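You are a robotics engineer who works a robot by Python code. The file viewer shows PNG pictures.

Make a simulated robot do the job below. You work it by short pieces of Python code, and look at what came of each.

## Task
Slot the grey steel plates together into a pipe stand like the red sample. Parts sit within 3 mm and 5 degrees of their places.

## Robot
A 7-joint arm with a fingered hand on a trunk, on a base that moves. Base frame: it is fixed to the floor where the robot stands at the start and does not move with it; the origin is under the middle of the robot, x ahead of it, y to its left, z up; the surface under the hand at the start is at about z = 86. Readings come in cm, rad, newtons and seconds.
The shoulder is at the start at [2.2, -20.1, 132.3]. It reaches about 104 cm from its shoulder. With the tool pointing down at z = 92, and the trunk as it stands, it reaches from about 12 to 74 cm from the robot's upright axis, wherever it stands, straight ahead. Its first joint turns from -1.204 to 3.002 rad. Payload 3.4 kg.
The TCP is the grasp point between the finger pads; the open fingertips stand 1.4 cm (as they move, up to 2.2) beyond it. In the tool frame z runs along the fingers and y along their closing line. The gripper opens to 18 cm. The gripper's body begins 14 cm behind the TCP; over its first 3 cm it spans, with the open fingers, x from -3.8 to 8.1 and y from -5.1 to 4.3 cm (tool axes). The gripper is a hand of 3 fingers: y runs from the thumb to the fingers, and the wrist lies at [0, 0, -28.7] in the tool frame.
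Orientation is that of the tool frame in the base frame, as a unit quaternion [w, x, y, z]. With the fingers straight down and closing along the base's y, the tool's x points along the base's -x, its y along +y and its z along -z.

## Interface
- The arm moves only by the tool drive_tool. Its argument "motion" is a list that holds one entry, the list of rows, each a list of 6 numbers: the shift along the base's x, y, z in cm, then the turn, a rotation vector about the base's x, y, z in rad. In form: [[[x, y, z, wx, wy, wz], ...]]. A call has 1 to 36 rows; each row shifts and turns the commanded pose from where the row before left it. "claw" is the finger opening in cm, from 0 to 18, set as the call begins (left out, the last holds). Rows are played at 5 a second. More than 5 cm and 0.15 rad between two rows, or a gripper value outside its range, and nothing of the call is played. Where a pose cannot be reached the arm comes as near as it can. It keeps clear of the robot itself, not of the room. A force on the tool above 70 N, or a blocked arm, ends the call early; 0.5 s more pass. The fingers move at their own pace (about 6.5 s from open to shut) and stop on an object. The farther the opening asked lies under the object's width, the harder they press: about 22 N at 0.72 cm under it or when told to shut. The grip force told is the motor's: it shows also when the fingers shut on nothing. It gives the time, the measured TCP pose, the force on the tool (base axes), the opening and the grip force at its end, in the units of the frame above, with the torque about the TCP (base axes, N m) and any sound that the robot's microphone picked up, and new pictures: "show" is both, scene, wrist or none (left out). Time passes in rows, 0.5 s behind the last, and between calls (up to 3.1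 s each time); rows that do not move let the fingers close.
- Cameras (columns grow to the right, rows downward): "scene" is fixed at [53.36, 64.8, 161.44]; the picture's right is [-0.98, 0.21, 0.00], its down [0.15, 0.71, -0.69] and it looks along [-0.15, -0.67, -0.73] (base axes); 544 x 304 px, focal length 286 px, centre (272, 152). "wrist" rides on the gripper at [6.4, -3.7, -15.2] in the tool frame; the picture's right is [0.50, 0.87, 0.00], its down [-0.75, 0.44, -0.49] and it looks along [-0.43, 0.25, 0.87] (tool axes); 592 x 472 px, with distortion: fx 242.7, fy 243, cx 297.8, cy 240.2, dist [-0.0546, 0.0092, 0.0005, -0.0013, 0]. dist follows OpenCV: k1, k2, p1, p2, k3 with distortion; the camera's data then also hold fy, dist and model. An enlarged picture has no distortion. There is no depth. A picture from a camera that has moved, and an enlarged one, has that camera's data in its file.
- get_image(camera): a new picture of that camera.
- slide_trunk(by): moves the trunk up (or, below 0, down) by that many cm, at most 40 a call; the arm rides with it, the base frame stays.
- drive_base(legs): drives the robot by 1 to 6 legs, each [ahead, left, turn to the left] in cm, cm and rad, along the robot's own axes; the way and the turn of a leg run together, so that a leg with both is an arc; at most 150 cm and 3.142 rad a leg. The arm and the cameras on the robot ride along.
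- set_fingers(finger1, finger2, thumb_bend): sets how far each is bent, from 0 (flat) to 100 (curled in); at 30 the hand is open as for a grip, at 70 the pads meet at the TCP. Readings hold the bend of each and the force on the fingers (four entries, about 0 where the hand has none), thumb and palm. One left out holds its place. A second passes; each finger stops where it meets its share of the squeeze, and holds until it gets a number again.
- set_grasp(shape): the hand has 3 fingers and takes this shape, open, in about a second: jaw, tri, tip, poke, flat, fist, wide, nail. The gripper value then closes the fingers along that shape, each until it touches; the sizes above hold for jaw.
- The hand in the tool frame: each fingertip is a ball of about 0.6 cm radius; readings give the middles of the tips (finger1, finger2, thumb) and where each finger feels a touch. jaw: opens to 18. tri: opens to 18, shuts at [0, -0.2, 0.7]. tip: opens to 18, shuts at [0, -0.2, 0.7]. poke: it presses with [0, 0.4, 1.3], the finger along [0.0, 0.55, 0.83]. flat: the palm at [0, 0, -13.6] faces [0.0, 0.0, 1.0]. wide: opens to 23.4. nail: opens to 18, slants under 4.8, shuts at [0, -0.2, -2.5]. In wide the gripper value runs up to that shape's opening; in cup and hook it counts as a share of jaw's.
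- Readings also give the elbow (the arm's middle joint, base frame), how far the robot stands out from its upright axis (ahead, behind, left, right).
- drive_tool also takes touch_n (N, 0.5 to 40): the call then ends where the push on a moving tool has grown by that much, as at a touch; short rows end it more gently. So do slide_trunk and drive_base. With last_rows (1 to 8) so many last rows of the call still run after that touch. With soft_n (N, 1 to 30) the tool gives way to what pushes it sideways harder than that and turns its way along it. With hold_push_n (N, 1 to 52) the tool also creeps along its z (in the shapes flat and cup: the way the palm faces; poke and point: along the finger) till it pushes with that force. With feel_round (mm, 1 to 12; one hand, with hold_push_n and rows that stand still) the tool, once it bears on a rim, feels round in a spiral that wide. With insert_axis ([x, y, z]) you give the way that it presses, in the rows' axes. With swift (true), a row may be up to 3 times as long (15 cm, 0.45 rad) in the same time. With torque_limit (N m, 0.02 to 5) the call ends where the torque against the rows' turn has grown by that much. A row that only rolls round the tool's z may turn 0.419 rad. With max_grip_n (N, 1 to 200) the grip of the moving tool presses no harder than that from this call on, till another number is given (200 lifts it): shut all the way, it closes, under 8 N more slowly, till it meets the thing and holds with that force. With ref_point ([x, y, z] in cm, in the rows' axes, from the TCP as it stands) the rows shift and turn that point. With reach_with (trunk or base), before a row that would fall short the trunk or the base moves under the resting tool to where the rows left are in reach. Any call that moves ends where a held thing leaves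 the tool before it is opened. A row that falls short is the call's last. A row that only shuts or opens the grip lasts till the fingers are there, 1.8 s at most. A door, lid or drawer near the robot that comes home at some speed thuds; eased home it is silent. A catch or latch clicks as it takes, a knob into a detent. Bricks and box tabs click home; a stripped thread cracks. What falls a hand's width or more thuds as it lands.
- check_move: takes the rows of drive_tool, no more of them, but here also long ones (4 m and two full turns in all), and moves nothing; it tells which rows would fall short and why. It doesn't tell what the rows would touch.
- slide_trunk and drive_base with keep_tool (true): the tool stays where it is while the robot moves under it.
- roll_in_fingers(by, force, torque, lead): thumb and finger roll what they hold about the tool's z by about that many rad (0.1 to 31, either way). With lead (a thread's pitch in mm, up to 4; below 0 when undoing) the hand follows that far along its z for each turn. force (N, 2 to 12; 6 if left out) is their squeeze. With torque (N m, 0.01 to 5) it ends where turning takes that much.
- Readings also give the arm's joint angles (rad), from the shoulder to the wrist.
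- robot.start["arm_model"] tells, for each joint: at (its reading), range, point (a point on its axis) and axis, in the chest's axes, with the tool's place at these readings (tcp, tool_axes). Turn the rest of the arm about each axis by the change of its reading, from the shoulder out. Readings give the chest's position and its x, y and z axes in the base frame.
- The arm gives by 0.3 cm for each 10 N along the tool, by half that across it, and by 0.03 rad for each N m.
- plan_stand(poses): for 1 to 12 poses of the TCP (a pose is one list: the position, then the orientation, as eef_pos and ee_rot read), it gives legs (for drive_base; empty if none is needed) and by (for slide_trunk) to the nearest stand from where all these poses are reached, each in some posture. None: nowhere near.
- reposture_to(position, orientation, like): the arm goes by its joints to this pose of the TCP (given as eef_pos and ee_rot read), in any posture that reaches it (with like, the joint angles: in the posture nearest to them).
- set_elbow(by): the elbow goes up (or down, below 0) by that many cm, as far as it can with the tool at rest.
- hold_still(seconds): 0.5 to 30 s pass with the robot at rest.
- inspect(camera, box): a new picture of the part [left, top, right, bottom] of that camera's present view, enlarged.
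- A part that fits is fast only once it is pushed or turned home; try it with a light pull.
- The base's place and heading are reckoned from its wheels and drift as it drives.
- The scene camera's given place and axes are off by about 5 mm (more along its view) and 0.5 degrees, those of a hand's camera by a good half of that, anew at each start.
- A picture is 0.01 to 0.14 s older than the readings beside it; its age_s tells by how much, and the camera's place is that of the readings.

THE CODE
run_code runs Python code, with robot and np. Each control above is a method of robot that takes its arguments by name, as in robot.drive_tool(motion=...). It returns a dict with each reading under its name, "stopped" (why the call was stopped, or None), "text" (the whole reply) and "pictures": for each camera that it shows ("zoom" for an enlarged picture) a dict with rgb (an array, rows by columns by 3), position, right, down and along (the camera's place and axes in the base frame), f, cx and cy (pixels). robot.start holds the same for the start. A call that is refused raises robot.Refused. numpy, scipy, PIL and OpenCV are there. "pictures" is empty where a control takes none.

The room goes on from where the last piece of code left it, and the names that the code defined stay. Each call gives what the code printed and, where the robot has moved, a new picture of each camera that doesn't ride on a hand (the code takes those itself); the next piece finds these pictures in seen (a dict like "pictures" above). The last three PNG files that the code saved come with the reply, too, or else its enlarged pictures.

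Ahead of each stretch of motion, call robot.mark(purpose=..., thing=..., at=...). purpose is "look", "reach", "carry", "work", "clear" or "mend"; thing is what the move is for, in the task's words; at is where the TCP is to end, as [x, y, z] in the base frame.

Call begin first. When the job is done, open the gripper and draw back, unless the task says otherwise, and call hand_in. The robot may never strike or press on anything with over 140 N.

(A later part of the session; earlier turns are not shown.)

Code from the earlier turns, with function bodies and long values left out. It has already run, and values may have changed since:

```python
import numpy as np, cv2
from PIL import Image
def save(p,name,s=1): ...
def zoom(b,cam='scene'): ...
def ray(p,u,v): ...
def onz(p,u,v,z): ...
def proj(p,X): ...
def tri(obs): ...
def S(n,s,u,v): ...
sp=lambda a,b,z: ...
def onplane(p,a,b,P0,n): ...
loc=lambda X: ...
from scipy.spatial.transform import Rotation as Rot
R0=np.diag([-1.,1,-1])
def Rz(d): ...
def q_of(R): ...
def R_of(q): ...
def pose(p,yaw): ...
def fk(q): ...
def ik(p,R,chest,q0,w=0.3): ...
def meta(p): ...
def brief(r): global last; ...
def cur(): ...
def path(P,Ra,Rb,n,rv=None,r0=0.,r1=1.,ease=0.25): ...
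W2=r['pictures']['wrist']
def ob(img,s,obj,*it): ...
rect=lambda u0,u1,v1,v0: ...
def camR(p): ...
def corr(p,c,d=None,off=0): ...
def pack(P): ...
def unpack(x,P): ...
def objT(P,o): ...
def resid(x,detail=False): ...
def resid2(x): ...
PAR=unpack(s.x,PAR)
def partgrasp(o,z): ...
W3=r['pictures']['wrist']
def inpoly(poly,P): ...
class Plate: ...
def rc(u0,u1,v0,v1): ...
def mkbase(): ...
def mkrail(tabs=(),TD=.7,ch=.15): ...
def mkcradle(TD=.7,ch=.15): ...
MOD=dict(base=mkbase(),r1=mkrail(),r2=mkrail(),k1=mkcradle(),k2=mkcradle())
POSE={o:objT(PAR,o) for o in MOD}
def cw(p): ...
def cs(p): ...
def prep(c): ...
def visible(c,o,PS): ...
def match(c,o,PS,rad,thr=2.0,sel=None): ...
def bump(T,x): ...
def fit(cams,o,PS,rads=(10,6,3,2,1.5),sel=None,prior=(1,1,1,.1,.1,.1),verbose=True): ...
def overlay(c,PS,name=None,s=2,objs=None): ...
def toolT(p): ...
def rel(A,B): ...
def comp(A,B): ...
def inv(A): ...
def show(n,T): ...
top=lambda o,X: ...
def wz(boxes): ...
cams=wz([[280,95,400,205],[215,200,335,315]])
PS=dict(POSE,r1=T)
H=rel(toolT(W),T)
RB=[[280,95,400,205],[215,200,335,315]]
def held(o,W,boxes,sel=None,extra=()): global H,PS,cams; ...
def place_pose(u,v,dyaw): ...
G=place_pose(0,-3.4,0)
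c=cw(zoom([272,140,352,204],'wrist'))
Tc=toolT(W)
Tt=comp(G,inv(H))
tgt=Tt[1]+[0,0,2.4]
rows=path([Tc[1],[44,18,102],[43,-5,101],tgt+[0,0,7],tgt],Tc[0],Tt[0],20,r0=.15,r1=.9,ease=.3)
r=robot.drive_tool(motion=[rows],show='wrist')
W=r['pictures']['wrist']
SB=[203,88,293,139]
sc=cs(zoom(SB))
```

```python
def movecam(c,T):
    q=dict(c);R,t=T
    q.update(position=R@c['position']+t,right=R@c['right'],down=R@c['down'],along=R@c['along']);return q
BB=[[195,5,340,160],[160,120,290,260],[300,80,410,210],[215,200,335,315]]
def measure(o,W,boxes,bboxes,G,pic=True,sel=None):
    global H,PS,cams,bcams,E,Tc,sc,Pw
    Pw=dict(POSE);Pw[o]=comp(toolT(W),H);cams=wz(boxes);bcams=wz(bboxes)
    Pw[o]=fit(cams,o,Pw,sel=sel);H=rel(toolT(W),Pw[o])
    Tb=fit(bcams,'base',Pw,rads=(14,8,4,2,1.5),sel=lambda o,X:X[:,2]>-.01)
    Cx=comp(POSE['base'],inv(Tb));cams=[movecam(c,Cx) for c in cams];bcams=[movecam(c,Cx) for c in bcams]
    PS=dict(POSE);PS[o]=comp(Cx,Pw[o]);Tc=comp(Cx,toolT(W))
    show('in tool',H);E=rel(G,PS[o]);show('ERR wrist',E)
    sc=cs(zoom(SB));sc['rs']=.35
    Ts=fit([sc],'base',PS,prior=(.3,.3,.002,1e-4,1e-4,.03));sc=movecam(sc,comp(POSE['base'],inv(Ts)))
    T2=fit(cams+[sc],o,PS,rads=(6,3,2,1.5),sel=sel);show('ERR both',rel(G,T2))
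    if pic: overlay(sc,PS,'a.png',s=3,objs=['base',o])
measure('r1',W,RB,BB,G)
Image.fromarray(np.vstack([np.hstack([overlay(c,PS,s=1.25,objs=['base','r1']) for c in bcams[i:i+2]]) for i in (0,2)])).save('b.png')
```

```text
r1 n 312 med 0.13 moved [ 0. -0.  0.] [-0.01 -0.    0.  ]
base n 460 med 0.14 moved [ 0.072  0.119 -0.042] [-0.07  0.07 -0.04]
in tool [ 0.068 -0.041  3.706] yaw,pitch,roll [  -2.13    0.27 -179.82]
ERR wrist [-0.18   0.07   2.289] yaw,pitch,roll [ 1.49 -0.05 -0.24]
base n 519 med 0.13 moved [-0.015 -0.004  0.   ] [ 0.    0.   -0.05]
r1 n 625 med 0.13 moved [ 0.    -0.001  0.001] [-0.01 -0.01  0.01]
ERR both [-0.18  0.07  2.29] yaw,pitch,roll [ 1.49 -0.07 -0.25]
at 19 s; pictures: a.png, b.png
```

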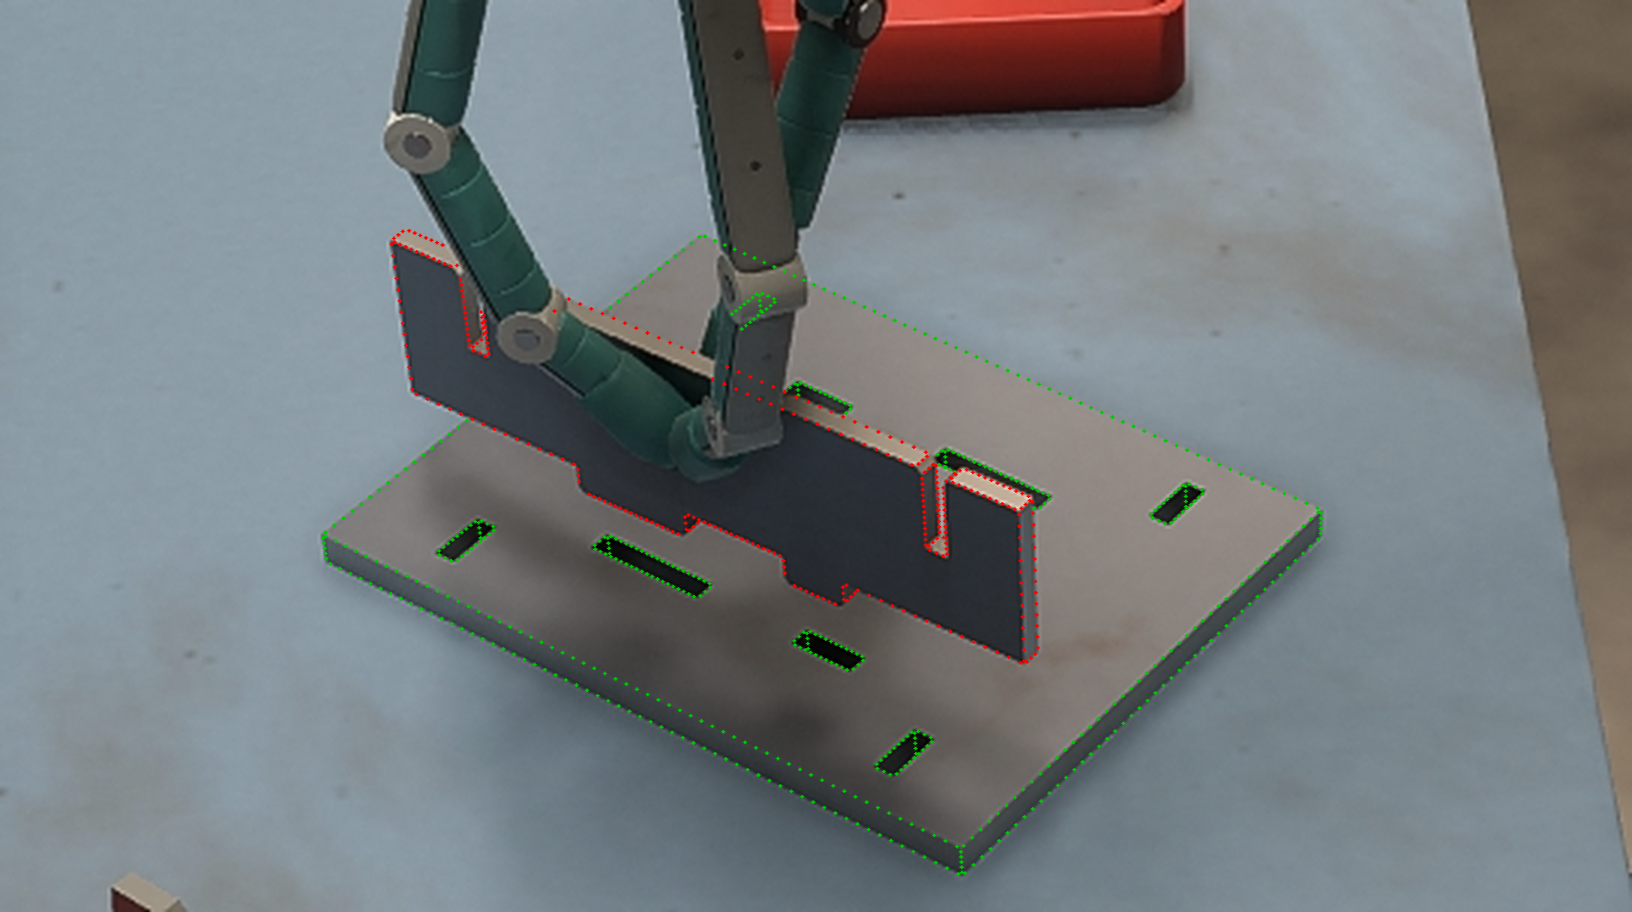

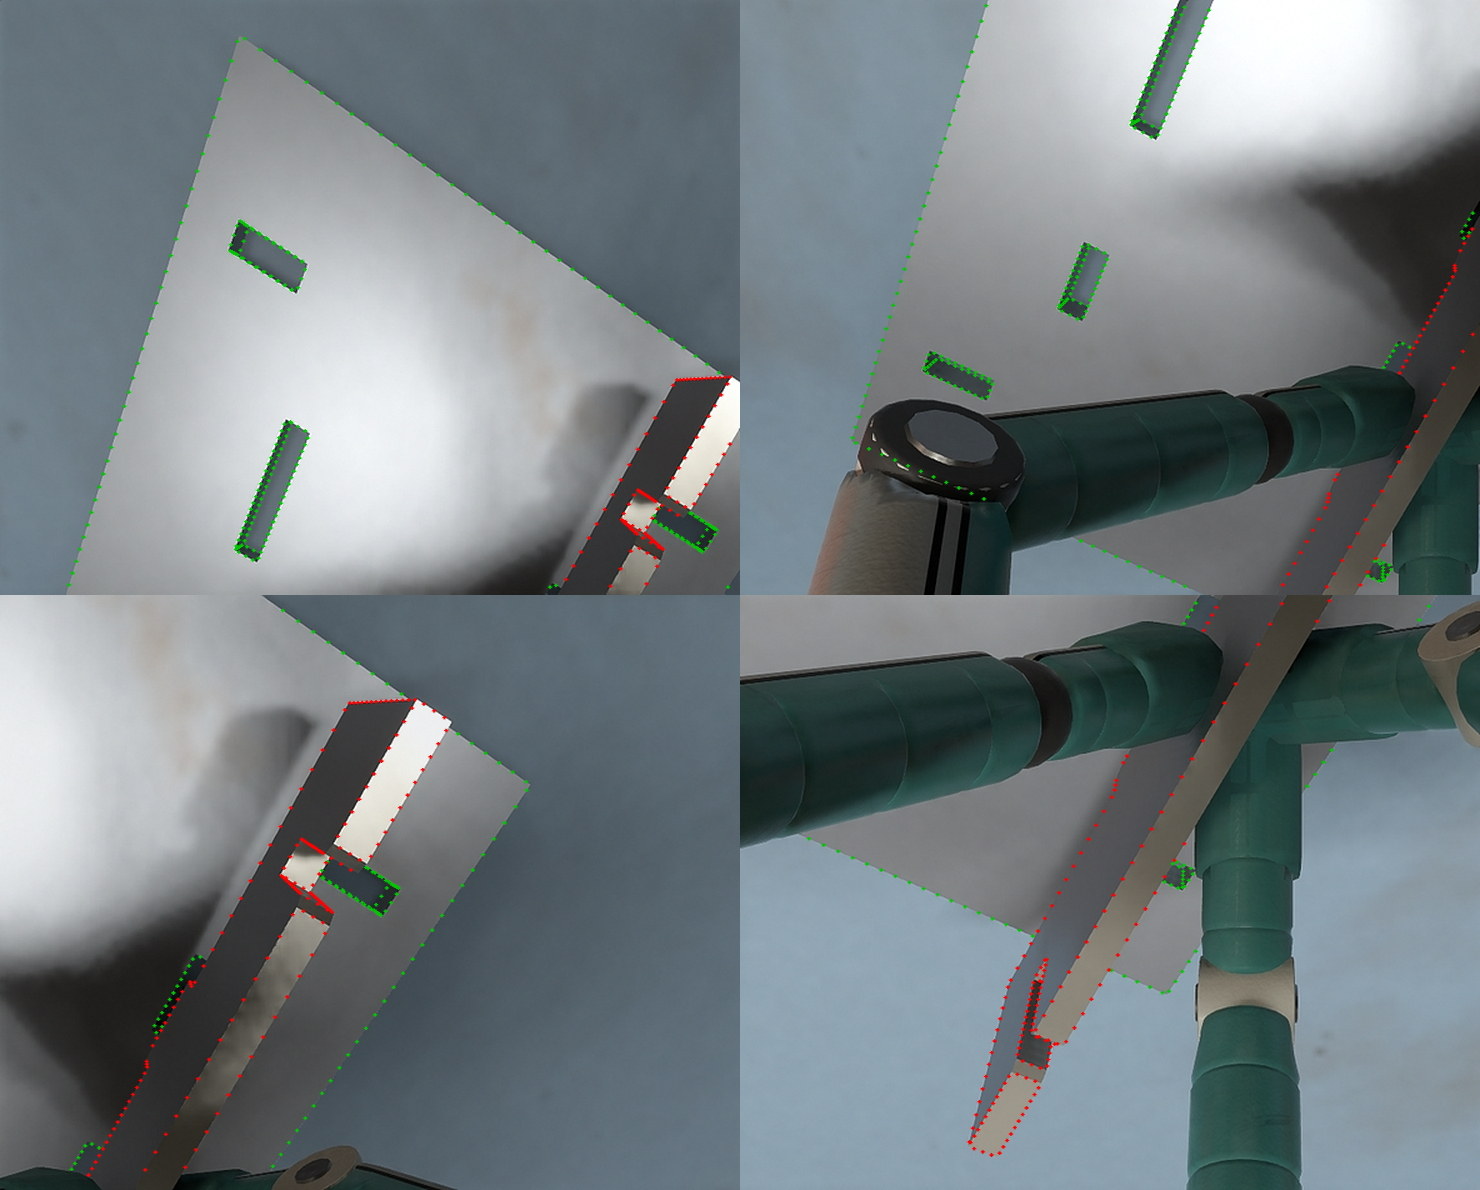

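```python
def servo(o,G,h,n=4,hold=1,gain=1.,rot=(1,1,1),**kw):
    global W
    Gh=(G[0],G[1]+[0,0,h]);Rp,tp=PS[o]
    rv=G[0]@(Rot.from_matrix(G[0].T@Rp).as_rotvec()*-np.array(rot))*gain
    dp=(Gh[1]-tp)*[gain,gain,1]
    arm=Tc[1]-tp;d=dp+Rot.from_rotvec(rv).apply(arm)-arm
    k=max(1,n//2);rows=np.zeros((n+hold,6));rows[:k,:2]=d[:2]/k;rows[:k,3:]=rv/k;rows[:n,2]=d[2]/n
    print('cmd',d.round(3),np.degrees(rv).round(2))
    r=robot.drive_tool(motion=[rows.tolist()],show='wrist',**kw);brief(r);W=r['pictures']['wrist'];return r
servo('r1',G,1.05);measure('r1',W,RB,BB,G,pic=False)
```

```text
cmd [-0.064  0.191 -1.239] [-0.21  0.14 -1.49]
t 20.1 pos [46.07, -22.63, 91.07] yaw,ry,rx [-48.67  -0.27  -0.25] F [0.1, 1.1, -2.1] T [0.01, 0.0, 0.01] w 0.5 ff 22.0 stop None
  tips [[0.58, 0.48, 0.56], [-0.22, 0.57, 0.63], [0.06, -0.67, 0.62]] forces [0.0, 0.1, 0.1, 0.0, 22.3, 0.1] q [1.276, 1.433, -1.553, 1.806, 1.447, -1.302, -0.328]
  extra {'touch': [None, None, [0.0, -0.42, 0.61]], "joints allow a turn about the tool's z of": [3.316, -2.618]}
r1 n 312 med 0.13 moved [ 0.002 -0.001 -0.002] [-0.   -0.02  0.06]
base n 437 med 0.15 moved [0.168 0.127 0.167] [-0.13  0.1  -0.08]
in tool [ 0.069 -0.041  3.708] yaw,pitch,roll [  -2.19    0.29 -179.82]
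ERR wrist [-0.025 -0.029  0.935] yaw,pitch,roll [0.23 0.06 0.14]
base n 508 med 0.14 moved [-0.016 -0.003  0.   ] [ 0.    0.   -0.05]
r1 n 626 med 0.14 moved [-0.001 -0.001 -0.002] [-0.01  0.01  0.  ]
ERR both [-0.026 -0.03   0.933] yaw,pitch,roll [0.24 0.07 0.13]
at 20 s; pictures: scene, 065_zoom.png, 066_zoom.png, 067_zoom.png
```

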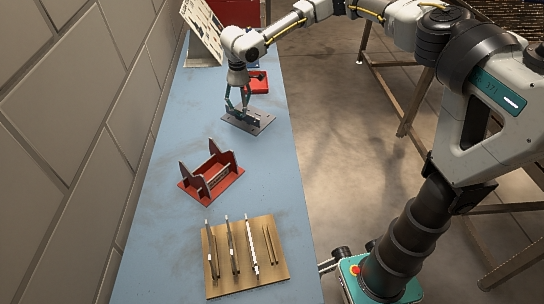

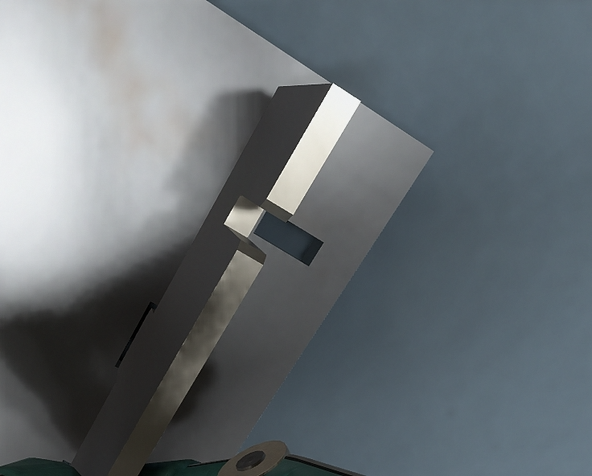

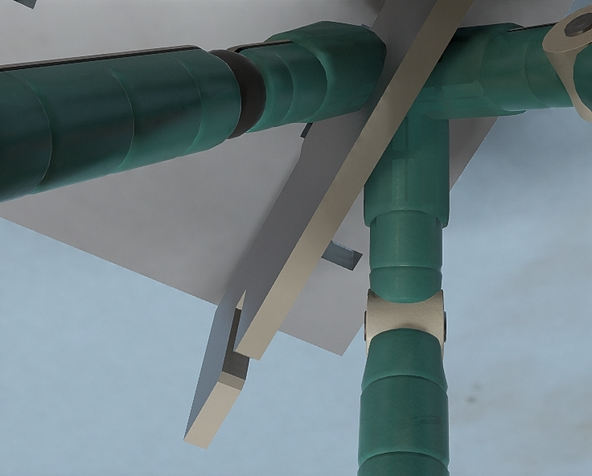

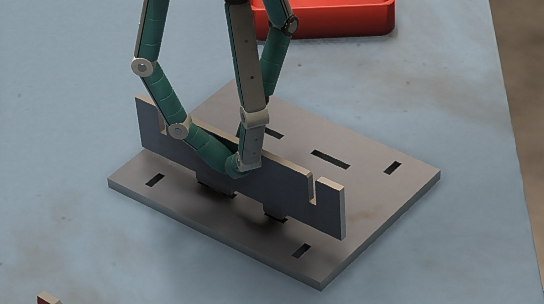

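```python
def servo(o,G,h,n=4,hold=1,gain=1.,rot=(1,1,1),k=None,zprof=None,**kw):
    global W
    Gh=(G[0],G[1]+[0,0,h]);Rp,tp=PS[o]
    rv=G[0]@(Rot.from_matrix(G[0].T@Rp).as_rotvec()*-np.array(rot))*gain
    dp=(Gh[1]-tp)*[gain,gain,1]
    arm=Tc[1]-tp;d=dp+Rot.from_rotvec(rv).apply(arm)-arm
    zp=np.ones(n) if zprof is None else np.array(zprof,float);n=len(zp)
    k=k or max(1,n//2);rows=np.zeros((n+hold,6));rows[:k,:2]=d[:2]/k;rows[:k,3:]=rv/k;rows[:n,2]=d[2]*zp/zp.sum()
    print('cmd',d.round(3),np.degrees(rv).round(2))
    r=robot.drive_tool(motion=[rows.tolist()],show='wrist',**kw);brief(r);W=r['pictures']['wrist'];return r
def small(o): overlay(sc,PS,'a.png',s=2,objs=[o])
servo('r1',G,0.45,k=1,zprof=[.2,.6,1,1,1,1],touch_n=5);measure('r1',W,RB,BB,G,pic=False);small('r1')
```

```text
cmd [-0.042 -0.011 -0.485] [ 0.15 -0.06 -0.23]
t 21.7 pos [45.87, -22.67, 90.66] yaw,ry,rx [-48.77  -0.4    0.32] F [-0.7, 0.1, -2.8] T [0.0, 0.0, -0.04] w 0.5 ff 22.1 stop None
  tips [[0.58, 0.48, 0.56], [-0.22, 0.57, 0.63], [0.06, -0.67, 0.62]] forces [0.0, 0.1, 0.0, 0.0, 22.5, 0.0] q [1.269, 1.433, -1.553, 1.801, 1.456, -1.29, -0.335]
  extra {'touch': [None, None, [-0.06, -0.41, 0.59]], "joints allow a turn about the tool's z of": [3.316, -2.618]}
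r1 n 317 med 0.15 moved [-0.014  0.004  0.004] [ 0.1   0.26 -0.06]
base n 435 med 0.16 moved [0.1   0.13  0.178] [-0.02  0.14 -0.06]
in tool [ 0.055 -0.044  3.705] yaw,pitch,roll [  -2.14    0.04 -179.72]
ERR wrist [ 0.046 -0.023  0.597] yaw,pitch,roll [ 0.18 -0.02 -0.16]
base n 497 med 0.13 moved [-0.015 -0.003  0.   ] [ 0.    0.   -0.04]
r1 n 600 med 0.16 moved [-0.001 -0.001  0.001] [-0.01  0.01  0.  ]
ERR both [ 0.046 -0.023  0.598] yaw,pitch,roll [ 0.18 -0.02 -0.17]
at 22 s; pictures: scene, a.png
```

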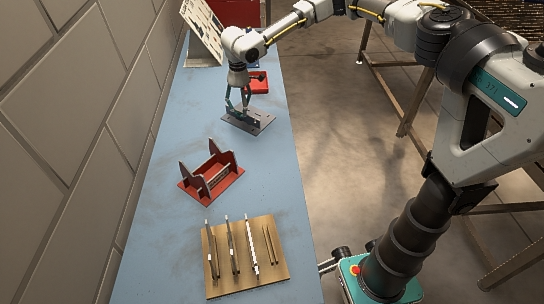

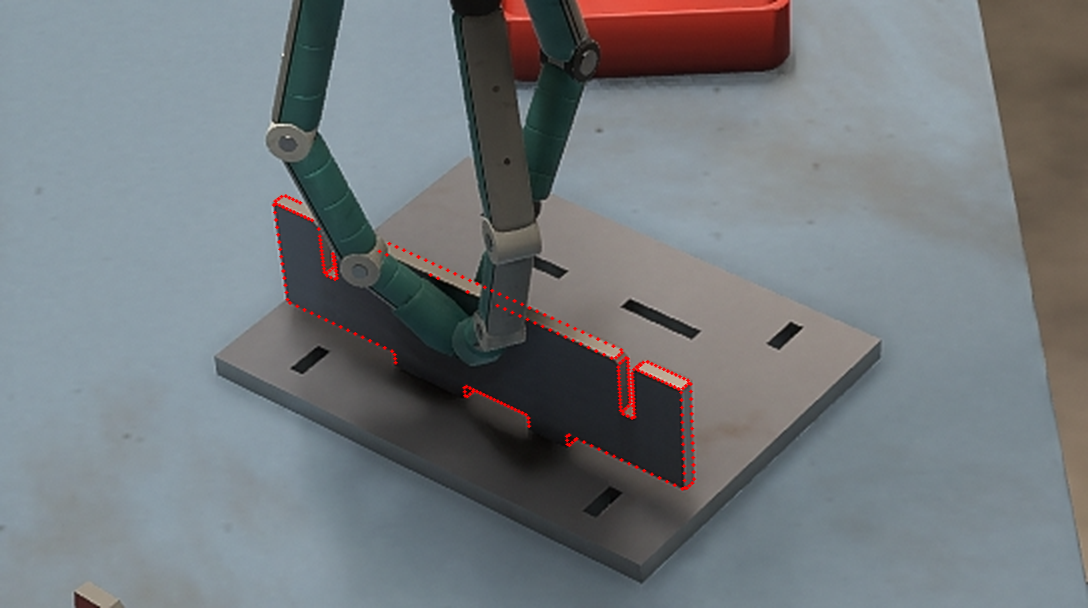

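```python
servo('r1',G,-0.12,n=6,k=2,gain=.7,rot=(0,0,1),hold=2,touch_n=7);measure('r1',W,RB,BB,G,pic=False);small('r1')
```

```text
cmd [ 0.011 -0.035 -0.717] [ 0.    0.   -0.12]
t 23.5 pos [46.13, -22.59, 90.0] yaw,ry,rx [-49.18  -0.4    0.32] F [0.2, -0.5, -1.0] T [-0.02, 0.0, -0.01] w 0.51 ff 22.5 stop None
  tips [[0.58, 0.48, 0.56], [-0.22, 0.57, 0.63], [0.06, -0.67, 0.62]] forces [0.0, 0.0, 0.1, 0.0, 22.6, 0.0] q [1.258, 1.428, -1.557, 1.794, 1.452, -1.278, -0.328]
  extra {'mean force': [0.53, -0.28, -0.95], 'touch': [None, None, [-0.02, -0.42, 0.64]], "joints allow a turn about the tool's z of": [3.316, -2.618]}
r1 n 300 med 0.15 moved [-0.009  0.001  0.011] [0.12 0.03 0.29]
base n 438 med 0.18 moved [-0.028  0.088  0.169] [-0.11  0.13 -0.12]
in tool [ 0.046 -0.045  3.693] yaw,pitch,roll [  -2.43    0.01 -179.6 ]
ERR wrist [ 0.034 -0.022  0.005] yaw,pitch,roll [-0.02 -0.03 -0.07]
base n 488 med 0.12 moved [-0.014 -0.003  0.   ] [ 0.    0.   -0.04]
r1 n 571 med 0.15 moved [-0.001 -0.001 -0.   ] [-0.01  0.01  0.  ]
ERR both [ 0.033 -0.022  0.005] yaw,pitch,roll [-0.02 -0.02 -0.07]
at 24 s; pictures: scene, a.png
```

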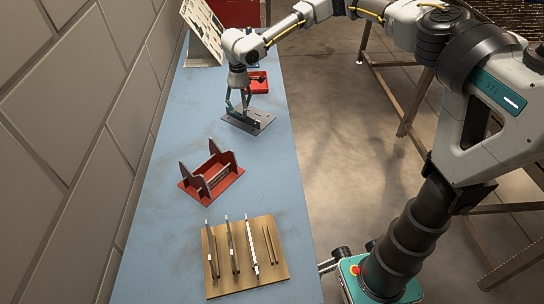

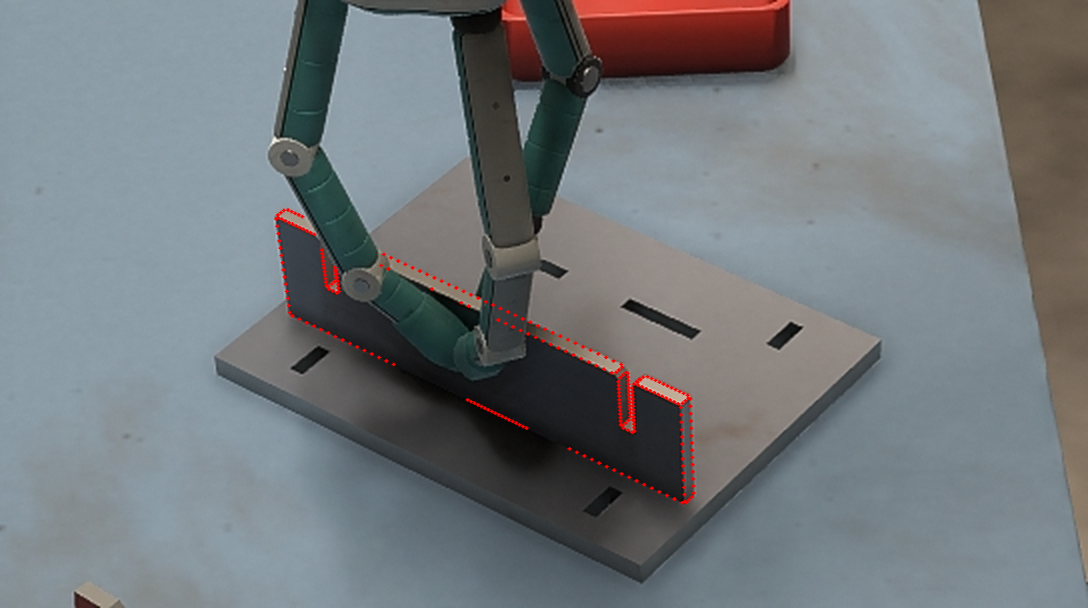

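```python
robot.mark(purpose='work',thing='first grey rail plate',at=[46.1,-22.6,89.9])
r=robot.drive_tool(motion=[[[0,0,-.1,0,0,0],[0,0,-.1,0,0,0]]],touch_n=8,show='wrist');brief(r);W=r['pictures']['wrist']
measure('r1',W,RB,BB,G,pic=False)
for Wx,pts in [(W3,[(322,434),(486,420)]),(W2,[(311,430),(478,415)]),(W,[(372,446),(526,435)])]:
    c=movecam(cw(Wx),inv(toolT(Wx)))
    print([onplane(c,a/2,b/2,np.array([x0,0,0]),np.array([1.,0,0])).round(2) for (a,b),x0 in zip(pts,(.8,.6))])
# finger1 knuckle from W3 and its mirror in the thumb
c=movecam(cw(W3),inv(toolT(W3)))
for w in (.7,.8,.9): print(w,onplane(c,322/2,434/2,np.array([w,0,0]),np.array([1.,0,0])),onplane(c,279/2,440/2,np.array([w,0,0]),np.array([1.,0,0])))
c=movecam(sc,inv(Tc));n2=np.array([.5,.866,0])
print(onplane(c,262/2,157/2,.8*n2,n2),onplane(c,359/2,284/2,.7*n2,n2))
small('r1')
```

```text
t 24.1 pos [46.12, -22.59, 89.97] yaw,ry,rx [-49.18  -0.5    0.27] F [1.6, -1.1, 2.2] T [-0.06, -0.04, 0.01] w 0.51 ff 22.5 stop None
  tips [[0.58, 0.48, 0.56], [-0.22, 0.57, 0.63], [0.06, -0.67, 0.62]] forces [0.1, 0.0, 0.0, 0.0, 22.6, 0.1] q [1.257, 1.428, -1.557, 1.794, 1.45, -1.276, -0.328]
  extra {'touch': [None, None, [0.01, -0.26, 0.58]], "joints allow a turn about the tool's z of": [3.316, -2.618]}
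r1 n 300 med 0.14 moved [-0.006 -0.003  0.025] [ 0.1  -0.03 -0.  ]
base n 442 med 0.17 moved [-0.028  0.084  0.162] [-0.09  0.14 -0.12]
in tool [ 0.04  -0.042  3.668] yaw,pitch,roll [  -2.43    0.04 -179.5 ]
ERR wrist [ 0.033 -0.021  0.004] yaw,pitch,roll [-0.02 -0.02 -0.  ]
base n 489 med 0.12 moved [-0.015 -0.003  0.   ] [ 0.    0.   -0.04]
r1 n 571 med 0.15 moved [-0.001 -0.001 -0.001] [-0.    0.01 -0.  ]
ERR both [ 0.032 -0.021  0.003] yaw,pitch,roll [-0.02 -0.01 -0.01]
[array([ 0.8 , -6.18, -7.11]), array([ 0.6 , -3.67, -3.01])]
[array([ 0.8 , -6.37, -7.14]), array([ 0.6 , -3.92, -2.96])]
[array([ 0.8 , -5.36, -6.77]), array([ 0.6 , -2.51, -2.71])]
0.7 [ 0.7    -6.2238 -6.963 ] [ 0.7    -6.6365 -7.6708]
0.8 [ 0.8    -6.1778 -7.1066] [ 0.8    -6.5833 -7.802 ]
0.9 [ 0.9    -6.1319 -7.2501] [ 0.9    -6.5301 -7.9332]
[-4.9769  3.7972 -6.275 ] [-2.7659  2.4052 -1.4626]
at 24 s; pictures: scene, a.png
```

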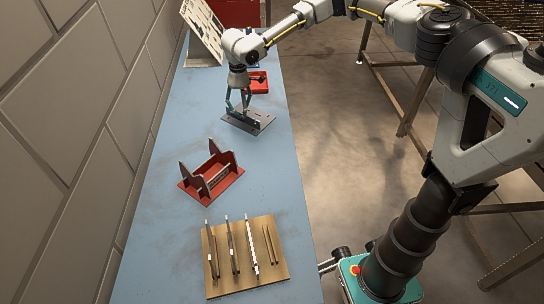

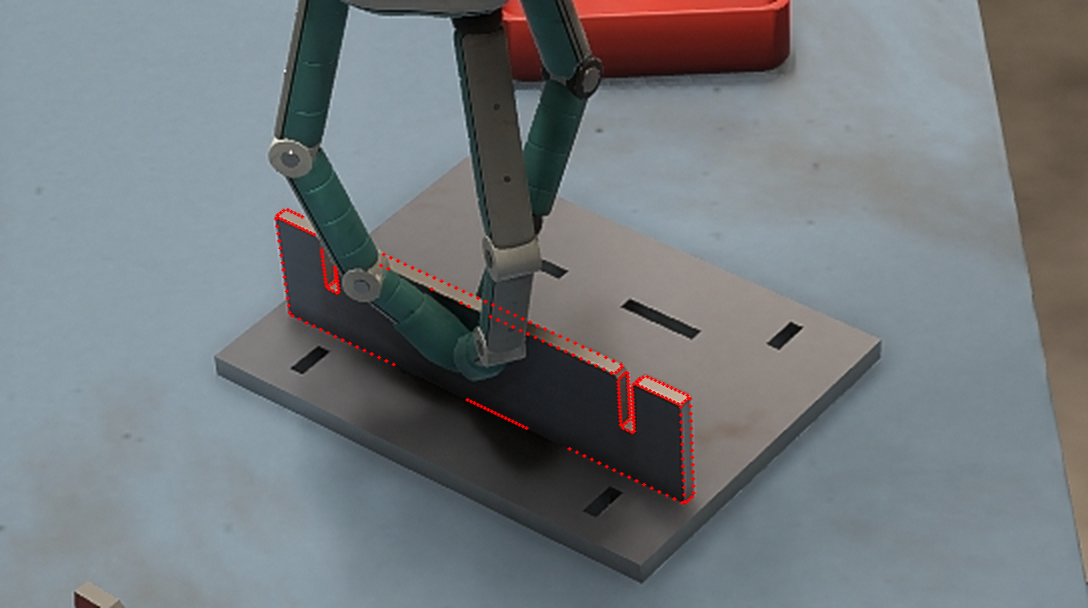

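```python
POSE['r1']=PS['r1'];G1=G
robot.mark(purpose='clear',thing='first grey rail plate',at=[46.1,-22.6,93.0])
r=robot.drive_tool(motion=[[[0,0,.1,0,0,0],[0]*6,[0]*6,[0]*6,[0,0,.3,0,0,0],[0,0,1,0,0,0],[0,0,1.7,0,0,0]]],claw=3.0,show='wrist');brief(r);W=r['pictures']['wrist']
Pw=dict(POSE);cams=wz(RB);bc=wz(BB[:3])
Tb=fit(bc,'base',Pw,rads=(14,8,4,2,1.5),sel=lambda o,X:X[:,2]>-.01);Pw['r1']=comp(comp(Tb,inv(POSE['base'])),POSE['r1']);Pw['base']=Tb
show('r1 on base',rel(Tb,fit(cams,'r1',Pw)))
def graspT(o,zoff,yoff=.15):
    R,t=POSE[o];yaw=np.degrees(np.arctan2(R[1,0],R[0,0]));Rt=Rz(yaw-180)@R0
    return Rt,t+[0,0,zoff]+yoff*Rt[:,1]
Tg=graspT('r2',3.7)
robot.mark(purpose='reach',thing='second grey rail plate',at=Tg[1].round(1).tolist())
Tc=toolT(W);tgt=Tg[1]+[-.1,0,3.2]
rows=path([Tc[1],Tc[1]+[0,4,11],[46,12,104],tgt+[-.5,0,9],tgt],Tc[0],Tg[0],19,r0=.1,r1=.8,ease=.25)
r=robot.drive_tool(motion=[rows],show='wrist');brief(r);W=r['pictures']['wrist']
def lookpart(o,boxes,sel):
    global PS,cams,H,Tc
    PS=dict(POSE);cams=wz(boxes);PS[o]=fit(cams,o,PS,rads=(14,10,6,3,2,1.5),sel=sel,prior=(1,1,1,.01,.01,.1));Tc=toolT(W);H=rel(Tc,PS[o]);show(o,PS[o]);show('in tool',H)
    Image.fromarray(np.hstack([overlay(c,PS,s=1.25,objs=[o]) for c in cams])).save('a.png')
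lookpart('r2',RB,top)
```

```text
t 26.1 pos [46.07, -22.49, 92.79] yaw,ry,rx [-49.18  -0.4    0.32] F [0.0, 0.0, -0.1] T [0.04, -0.01, -0.01] w 2.92 ff 0.0 stop None
  tips [[1.94, 1.1, 0.72], [-1.95, 1.08, 0.63], [-0.03, -2.09, 0.81]] forces [0.0, 0.1, 0.0, 0.0, 0.0, 0.0] q [1.285, 1.447, -1.52, 1.817, 1.471, -1.337, -0.33]
  extra {"joints allow a turn about the tool's z of": [3.316, -2.618]}
base n 433 med 0.14 moved [ 0.075 -0.008  0.031] [-0.22  0.05 -0.13]
r1 n 317 med 0.14 moved [ 0.     0.009 -0.   ] [0.12 0.04 0.04]
r1 on base [ 0.034 -3.412  0.004] yaw,pitch,roll [0.02 0.02 0.11]
t 30.5 pos [50.9, 30.56, 94.62] yaw,ry,rx [-88.22   0.57  -0.09] F [-0.2, 0.5, -0.6] T [0.02, 0.02, 0.0] w 2.92 ff 0.1 stop None
  tips [[1.94, 1.1, 0.72], [-1.76, 1.04, 0.69], [-0.03, -2.09, 0.81]] forces [0.1, 0.1, 0.0, 0.0, 0.0, 0.0] q [1.339, 0.485, -1.534, 1.932, 1.351, -1.581, 1.414]
  extra {"joints allow a turn about the tool's z of": [1.571, -4.363]}
r2 n 275 med 0.19 moved [-0.207 -0.061  0.05 ] [ 0.1  -0.01  0.22]
r2 [51.121 30.37  87.537] yaw,pitch,roll [91.7  -0.01  0.01]
in tool [-0.169  0.201  7.064] yaw,pitch,roll [  0.14   0.11 179.53]
at 30 s; pictures: scene, a.png
```

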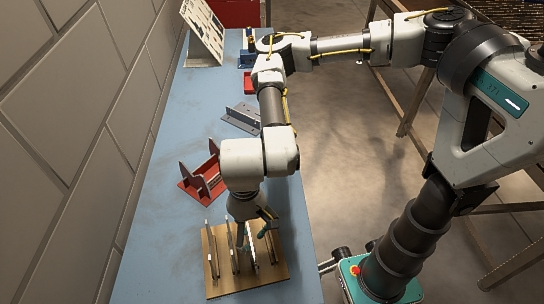

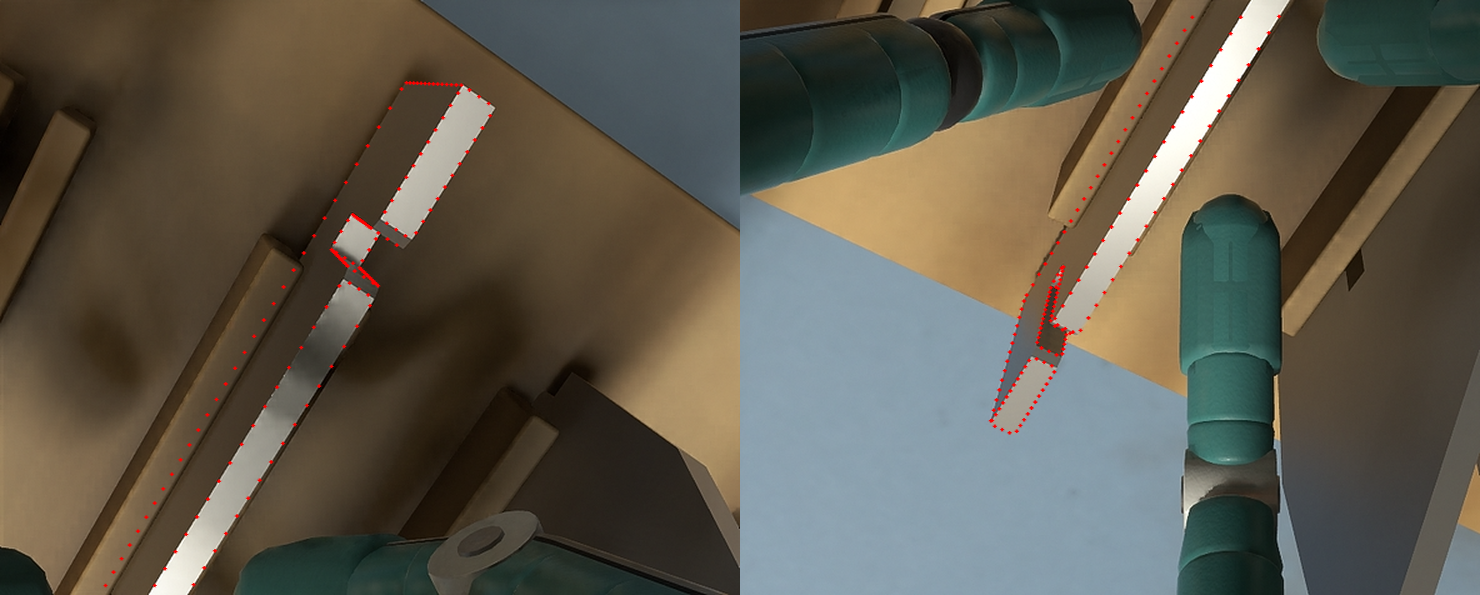

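```python
Rflip=np.diag([1.,-1,-1])
def tograsp(o,Hd,n=6,**kw):
    global W
    Tt=comp(PS[o],inv((Rflip,np.array(Hd))));d=Tt[1]-Tc[1];rv=Rot.from_matrix(Tt[0]@Tc[0].T).as_rotvec()
    zp=np.sin(np.linspace(.35,np.pi-.45,n));rows=np.zeros((n,6));rows[:2,:2]=d[:2]/2;rows[:2,3:]=rv/2;rows[:,2]=d[2]*zp/zp.sum()
    print('cmd',d,np.degrees(rv));r=robot.drive_tool(motion=[rows.tolist()],show='wrist',**kw);brief(r);W=r['pictures']['wrist']
tograsp('r2',[0.03,-.12,3.7],n=7,touch_n=6)
lookpart('r2',RB,top)
```

```text
cmd [ 0.2698 -0.2041 -3.365 ] [ 0.1263 -0.4617 -0.1367]
t 32.9 pos [51.28, 30.24, 91.21] yaw,ry,rx [-88.22  -0.    -0.16] F [0.5, 0.1, -0.2] T [0.01, 0.02, 0.01] w 2.92 ff 0.0 stop None
  tips [[1.94, 1.1, 0.72], [-1.76, 1.04, 0.69], [-0.03, -2.09, 0.81]] forces [0.0, 0.0, 0.0, 0.0, 0.0, 0.1] q [1.304, 0.483, -1.58, 1.904, 1.293, -1.527, 1.398]
  extra {"joints allow a turn about the tool's z of": [1.745, -4.363]}
r2 n 287 med 0.17 moved [-0.154 -0.156  0.163] [ 0.16 -0.06  0.09]
r2 [51.215 30.426 87.65 ] yaw,pitch,roll [91.58 -0.06  0.07]
in tool [ 0.099 -0.186  3.699] yaw,pitch,roll [  0.13   0.2  179.97]
at 33 s; pictures: scene, a.png
```

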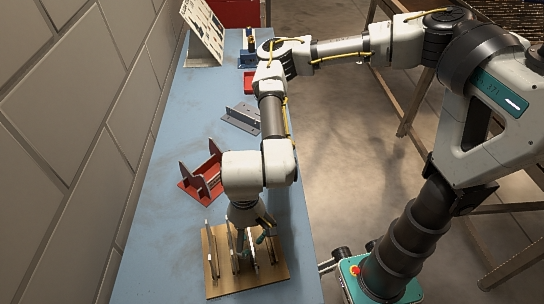

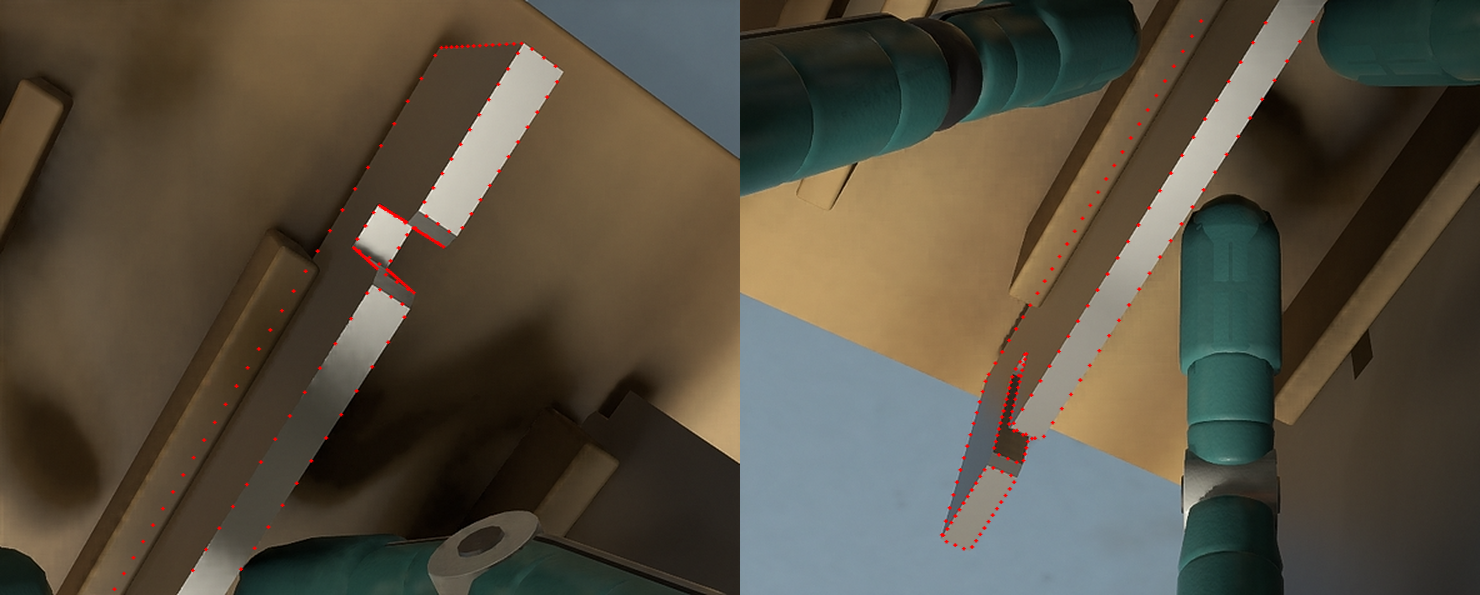

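```python
r=robot.drive_tool(motion=[[[-.09,.04,0,0,0,0]]+[[0]*6]*6],claw=0,show='wrist');brief(r);W=r['pictures']['wrist']
held('r2',W,RB,top)
if r['finger_force']>15 and r['gripper_width']>.3:
    G=place_pose(0,3.4,0)
    robot.mark(purpose='carry',thing='second grey rail plate',at=(G[1]+[0,0,3.7]).round(1).tolist())
    r=robot.drive_tool(motion=[[[0,0,.3,0,0,0],[0,0,.7,0,0,0],[0,0,1.1,0,0,0],[0,0,1.4,0,0,0],[-.1,0,1.6,0,0,0],[-.3,-.3,1.3,0,0,0]]],show='wrist');brief(r);W=r['pictures']['wrist']
    held('r2',W,RB,top)
    Image.fromarray(np.hstack([overlay(c,PS,s=1.5,objs=['r2']) for c in cams])).save('a.png')
    c=cw(zoom([272,140,352,214],'wrist'));save(c,'b.png',1.5)
```

```text
t 36.1 pos [51.21, 30.32, 91.14] yaw,ry,rx [-88.22  -0.    -0.16] F [-0.4, 0.5, 0.6] T [0.01, -0.01, 0.03] w 0.55 ff 21.4 stop None
  tips [[0.35, 0.45, 0.6], [-0.44, 0.37, 0.63], [-0.03, -0.7, 0.49]] forces [0.0, 0.0, 0.0, 0.0, 22.2, 0.1] q [1.304, 0.483, -1.581, 1.906, 1.292, -1.527, 1.4]
  extra {'mean force': [-0.06, -0.13, -0.1], 'touch': [None, None, [0.02, -0.38, 0.51]], "joints allow a turn about the tool's z of": [1.745, -4.363]}
r2 n 283 med 0.17 moved [-0.079 -0.089  0.122] [ 0.42  0.52 -0.51]
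tool [51.358 30.291 91.1  ] yaw,pitch,roll [  91.81    0.21 -179.96]
r2 [51.258 30.294 87.523] yaw,pitch,roll [91.17  0.54  0.43]
in tool [ 0.019 -0.097  3.578] yaw,pitch,roll [   0.64   -0.33 -179.6 ]
t 37.9 pos [50.75, 30.06, 97.71] yaw,ry,rx [-88.22  -0.08  -0.24] F [0.5, -0.4, -2.3] T [-0.01, -0.02, -0.01] w 0.55 ff 22.1 stop None
  tips [[0.32, 0.52, 0.61], [-0.44, 0.37, 0.63], [-0.03, -0.7, 0.49]] forces [0.0, 0.0, 0.1, 0.0, 22.0, 0.0] q [1.381, 0.506, -1.501, 1.974, 1.398, -1.62, 1.429]
  extra {'touch': [None, None, [0.01, -0.37, 0.55]], "joints allow a turn about the tool's z of": [1.571, -4.363]}
r2 n 281 med 0.14 moved [-0.034 -0.    -0.01 ] [ 0.18  0.78 -0.58]
tool [50.742 30.037 97.677] yaw,pitch,roll [ 91.74   0.13 179.95]
r2 [50.648 30.011 94.09 ] yaw,pitch,roll [90.53  1.24  0.52]
in tool [-0.015 -0.097  3.587] yaw,pitch,roll [   1.21   -1.11 -179.43]
at 38 s; pictures: scene, a.png, b.png
```

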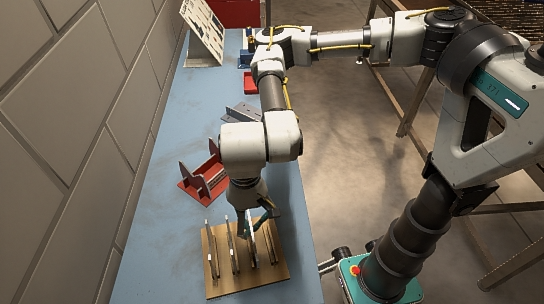

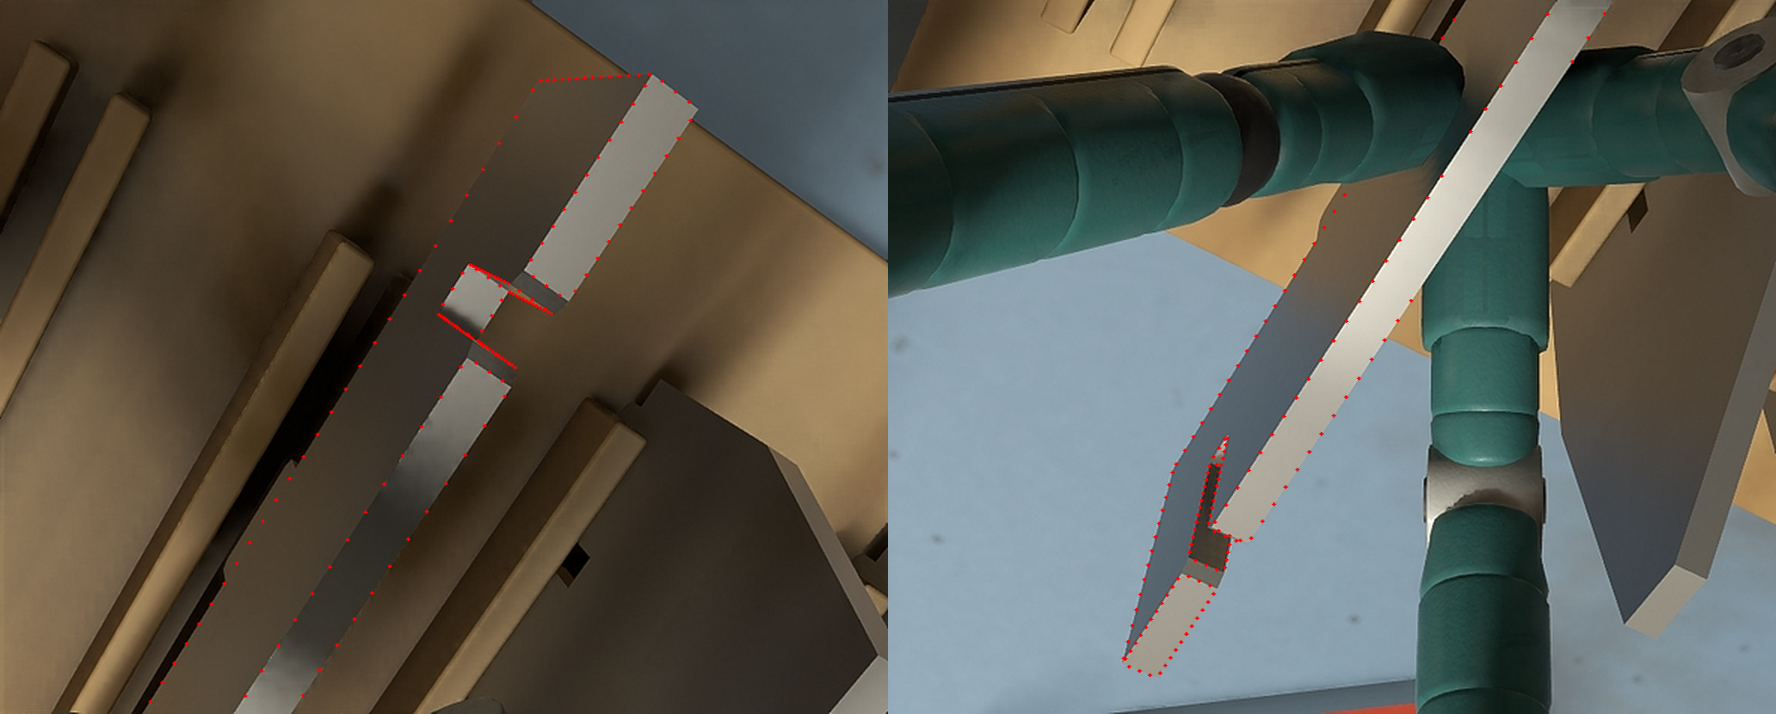

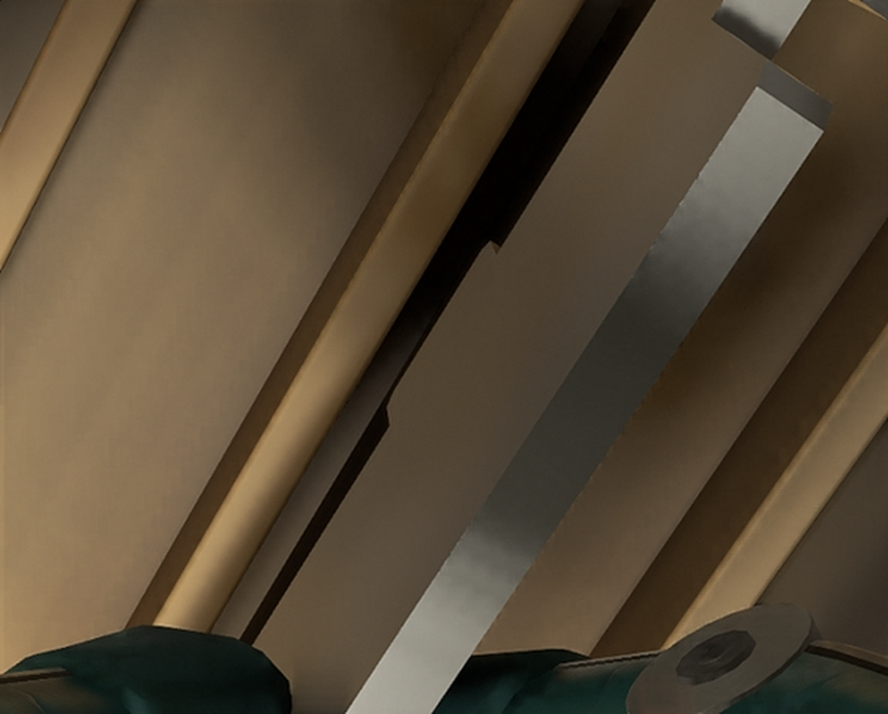

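```python
MOD['r2']=mkrail([(-3.7,-.7),(2.0,3.6)])
G=place_pose(0,3.4,180);Tc=toolT(W);Tt=comp(G,inv(H));tgt=Tt[1]+[0,0,2.6];show('goal',Tt)
rows=path([Tc[1],[44,22,105],[40,-5,103],tgt+[0,0,12],tgt+[0,0,7],tgt],Tc[0],Tt[0],30,r0=.08,r1=.88,ease=.25)
Tsam=objT(PAR,'sam')
SAMP=np.vstack([(lambda T:MOD['k1'].X@T[0].T+T[1])(comp(Tsam,(Rz(90),np.array([u,0,0.])))) for u in (6.2,-6.2)])
from scipy.spatial import cKDTree
def clearance(rows,T,o):
    obs={k:cKDTree(MOD[k].X@POSE[k][0].T+POSE[k][1]) for k in POSE if k not in (o,'base')};obs['sam']=cKDTree(SAMP)
    R,t=T;m={k:99 for k in obs}
    for row in rows:
        for _ in range(3):
            t=t+np.array(row[:3])/3;R=Rot.from_rotvec(np.array(row[3:])/3).as_matrix()@R
            Tp=comp((R,t),H);X=MOD[o].X@Tp[0].T+Tp[1]
            for k in obs: m[k]=min(m[k],round(float(obs[k].query(X)[0].min()),1))
    return m
print(clearance(rows,Tc,'r2'),np.degrees(np.sum(rows,0)[3:]))
print(robot.check_move(motion=[rows])['text'])
```

```text
goal [ 41.036 -27.296  89.921] yaw,pitch,roll [-45.46  -1.1  179.41]
{'r1': 6.2, 'k1': 4.8, 'k2': 9.8, 'sam': 3.0} [  -0.0252   -1.7284 -137.1942]
every row is in reach
fingertips at the last pose, as now bent (base frame): [[41.0, -27.9, 91.7], [40.6, -27.3, 91.7], [41.6, -26.8, 91.7]]
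at 38 s; pictures: scene
```

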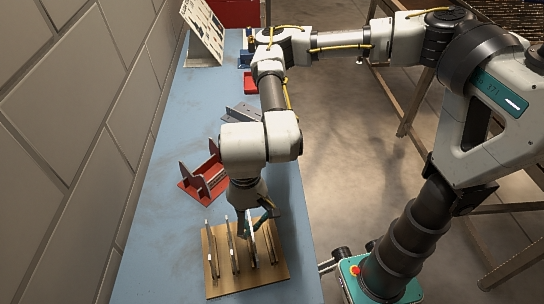

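```python
r=robot.drive_tool(motion=[rows],show='wrist');brief(r);W=r['pictures']['wrist']
held('r2',W,RB);held('r2',W,RB)
measure('r2',W,RB,BB,G)
Image.fromarray(np.vstack([np.hstack([overlay(c,PS,s=1,objs=['base','r1','r2']) for c in bcams[i:i+2]]) for i in (0,2)])).save('b.png')
```

```text
t 44.3 pos [41.11, -27.35, 92.34] yaw,ry,rx [134.35  -0.16  -1.68] F [-0.1, 0.4, -2.6] T [0.01, 0.01, -0.04] w 0.55 ff 22.4 stop None
  tips [[0.32, 0.52, 0.61], [-0.44, 0.37, 0.63], [-0.03, -0.7, 0.49]] forces [0.0, 0.0, 0.0, 0.0, 21.8, 0.0] q [1.121, 1.569, -1.403, 1.857, 1.449, -1.3, 2.677]
  extra {'touch': [None, None, [0.06, -0.32, 0.56]], "joints allow a turn about the tool's z of": [0.349, -5.585]}
r2 n 333 med 0.13 moved [-0.005  0.021  0.008] [ 0.48  0.01 -0.59]
tool [ 41.237 -27.419  92.407] yaw,pitch,roll [-45.62  -1.22 178.82]
r2 [ 41.309 -27.428  88.827] yaw,pitch,roll [-47.44  -0.13  -0.1 ]
in tool [-0.02  -0.119  3.579] yaw,pitch,roll [   1.8    -1.13 -178.96]
r2 n 334 med 0.13 moved [ 0. -0. -0.] [-0. -0. -0.]
tool [ 41.237 -27.419  92.407] yaw,pitch,roll [-45.62  -1.22 178.82]
r2 [ 41.309 -27.428  88.827] yaw,pitch,roll [-47.44  -0.13  -0.1 ]
in tool [-0.02  -0.119  3.579] yaw,pitch,roll [   1.8    -1.13 -178.96]
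r2 n 334 med 0.13 moved [-0. -0.  0.] [-0.  0.  0.]
base n 355 med 0.12 moved [0.215 0.208 0.044] [ 0.08 -0.13 -0.05]
in tool [-0.02  -0.119  3.579] yaw,pitch,roll [   1.8    -1.13 -178.96]
ERR wrist [0.443 0.252 2.447] yaw,pitch,roll [-0.71 -0.25 -0.02]
base n 465 med 0.12 moved [-0.017 -0.006  0.   ] [ 0.    0.   -0.03]
r2 n 678 med 0.15 moved [-0.001  0.001  0.014] [-0.03 -0.03  0.02]
ERR both [0.442 0.253 2.461] yaw,pitch,roll [-0.7  -0.28 -0.04]
at 44 s; pictures: scene, a.png, b.png
```

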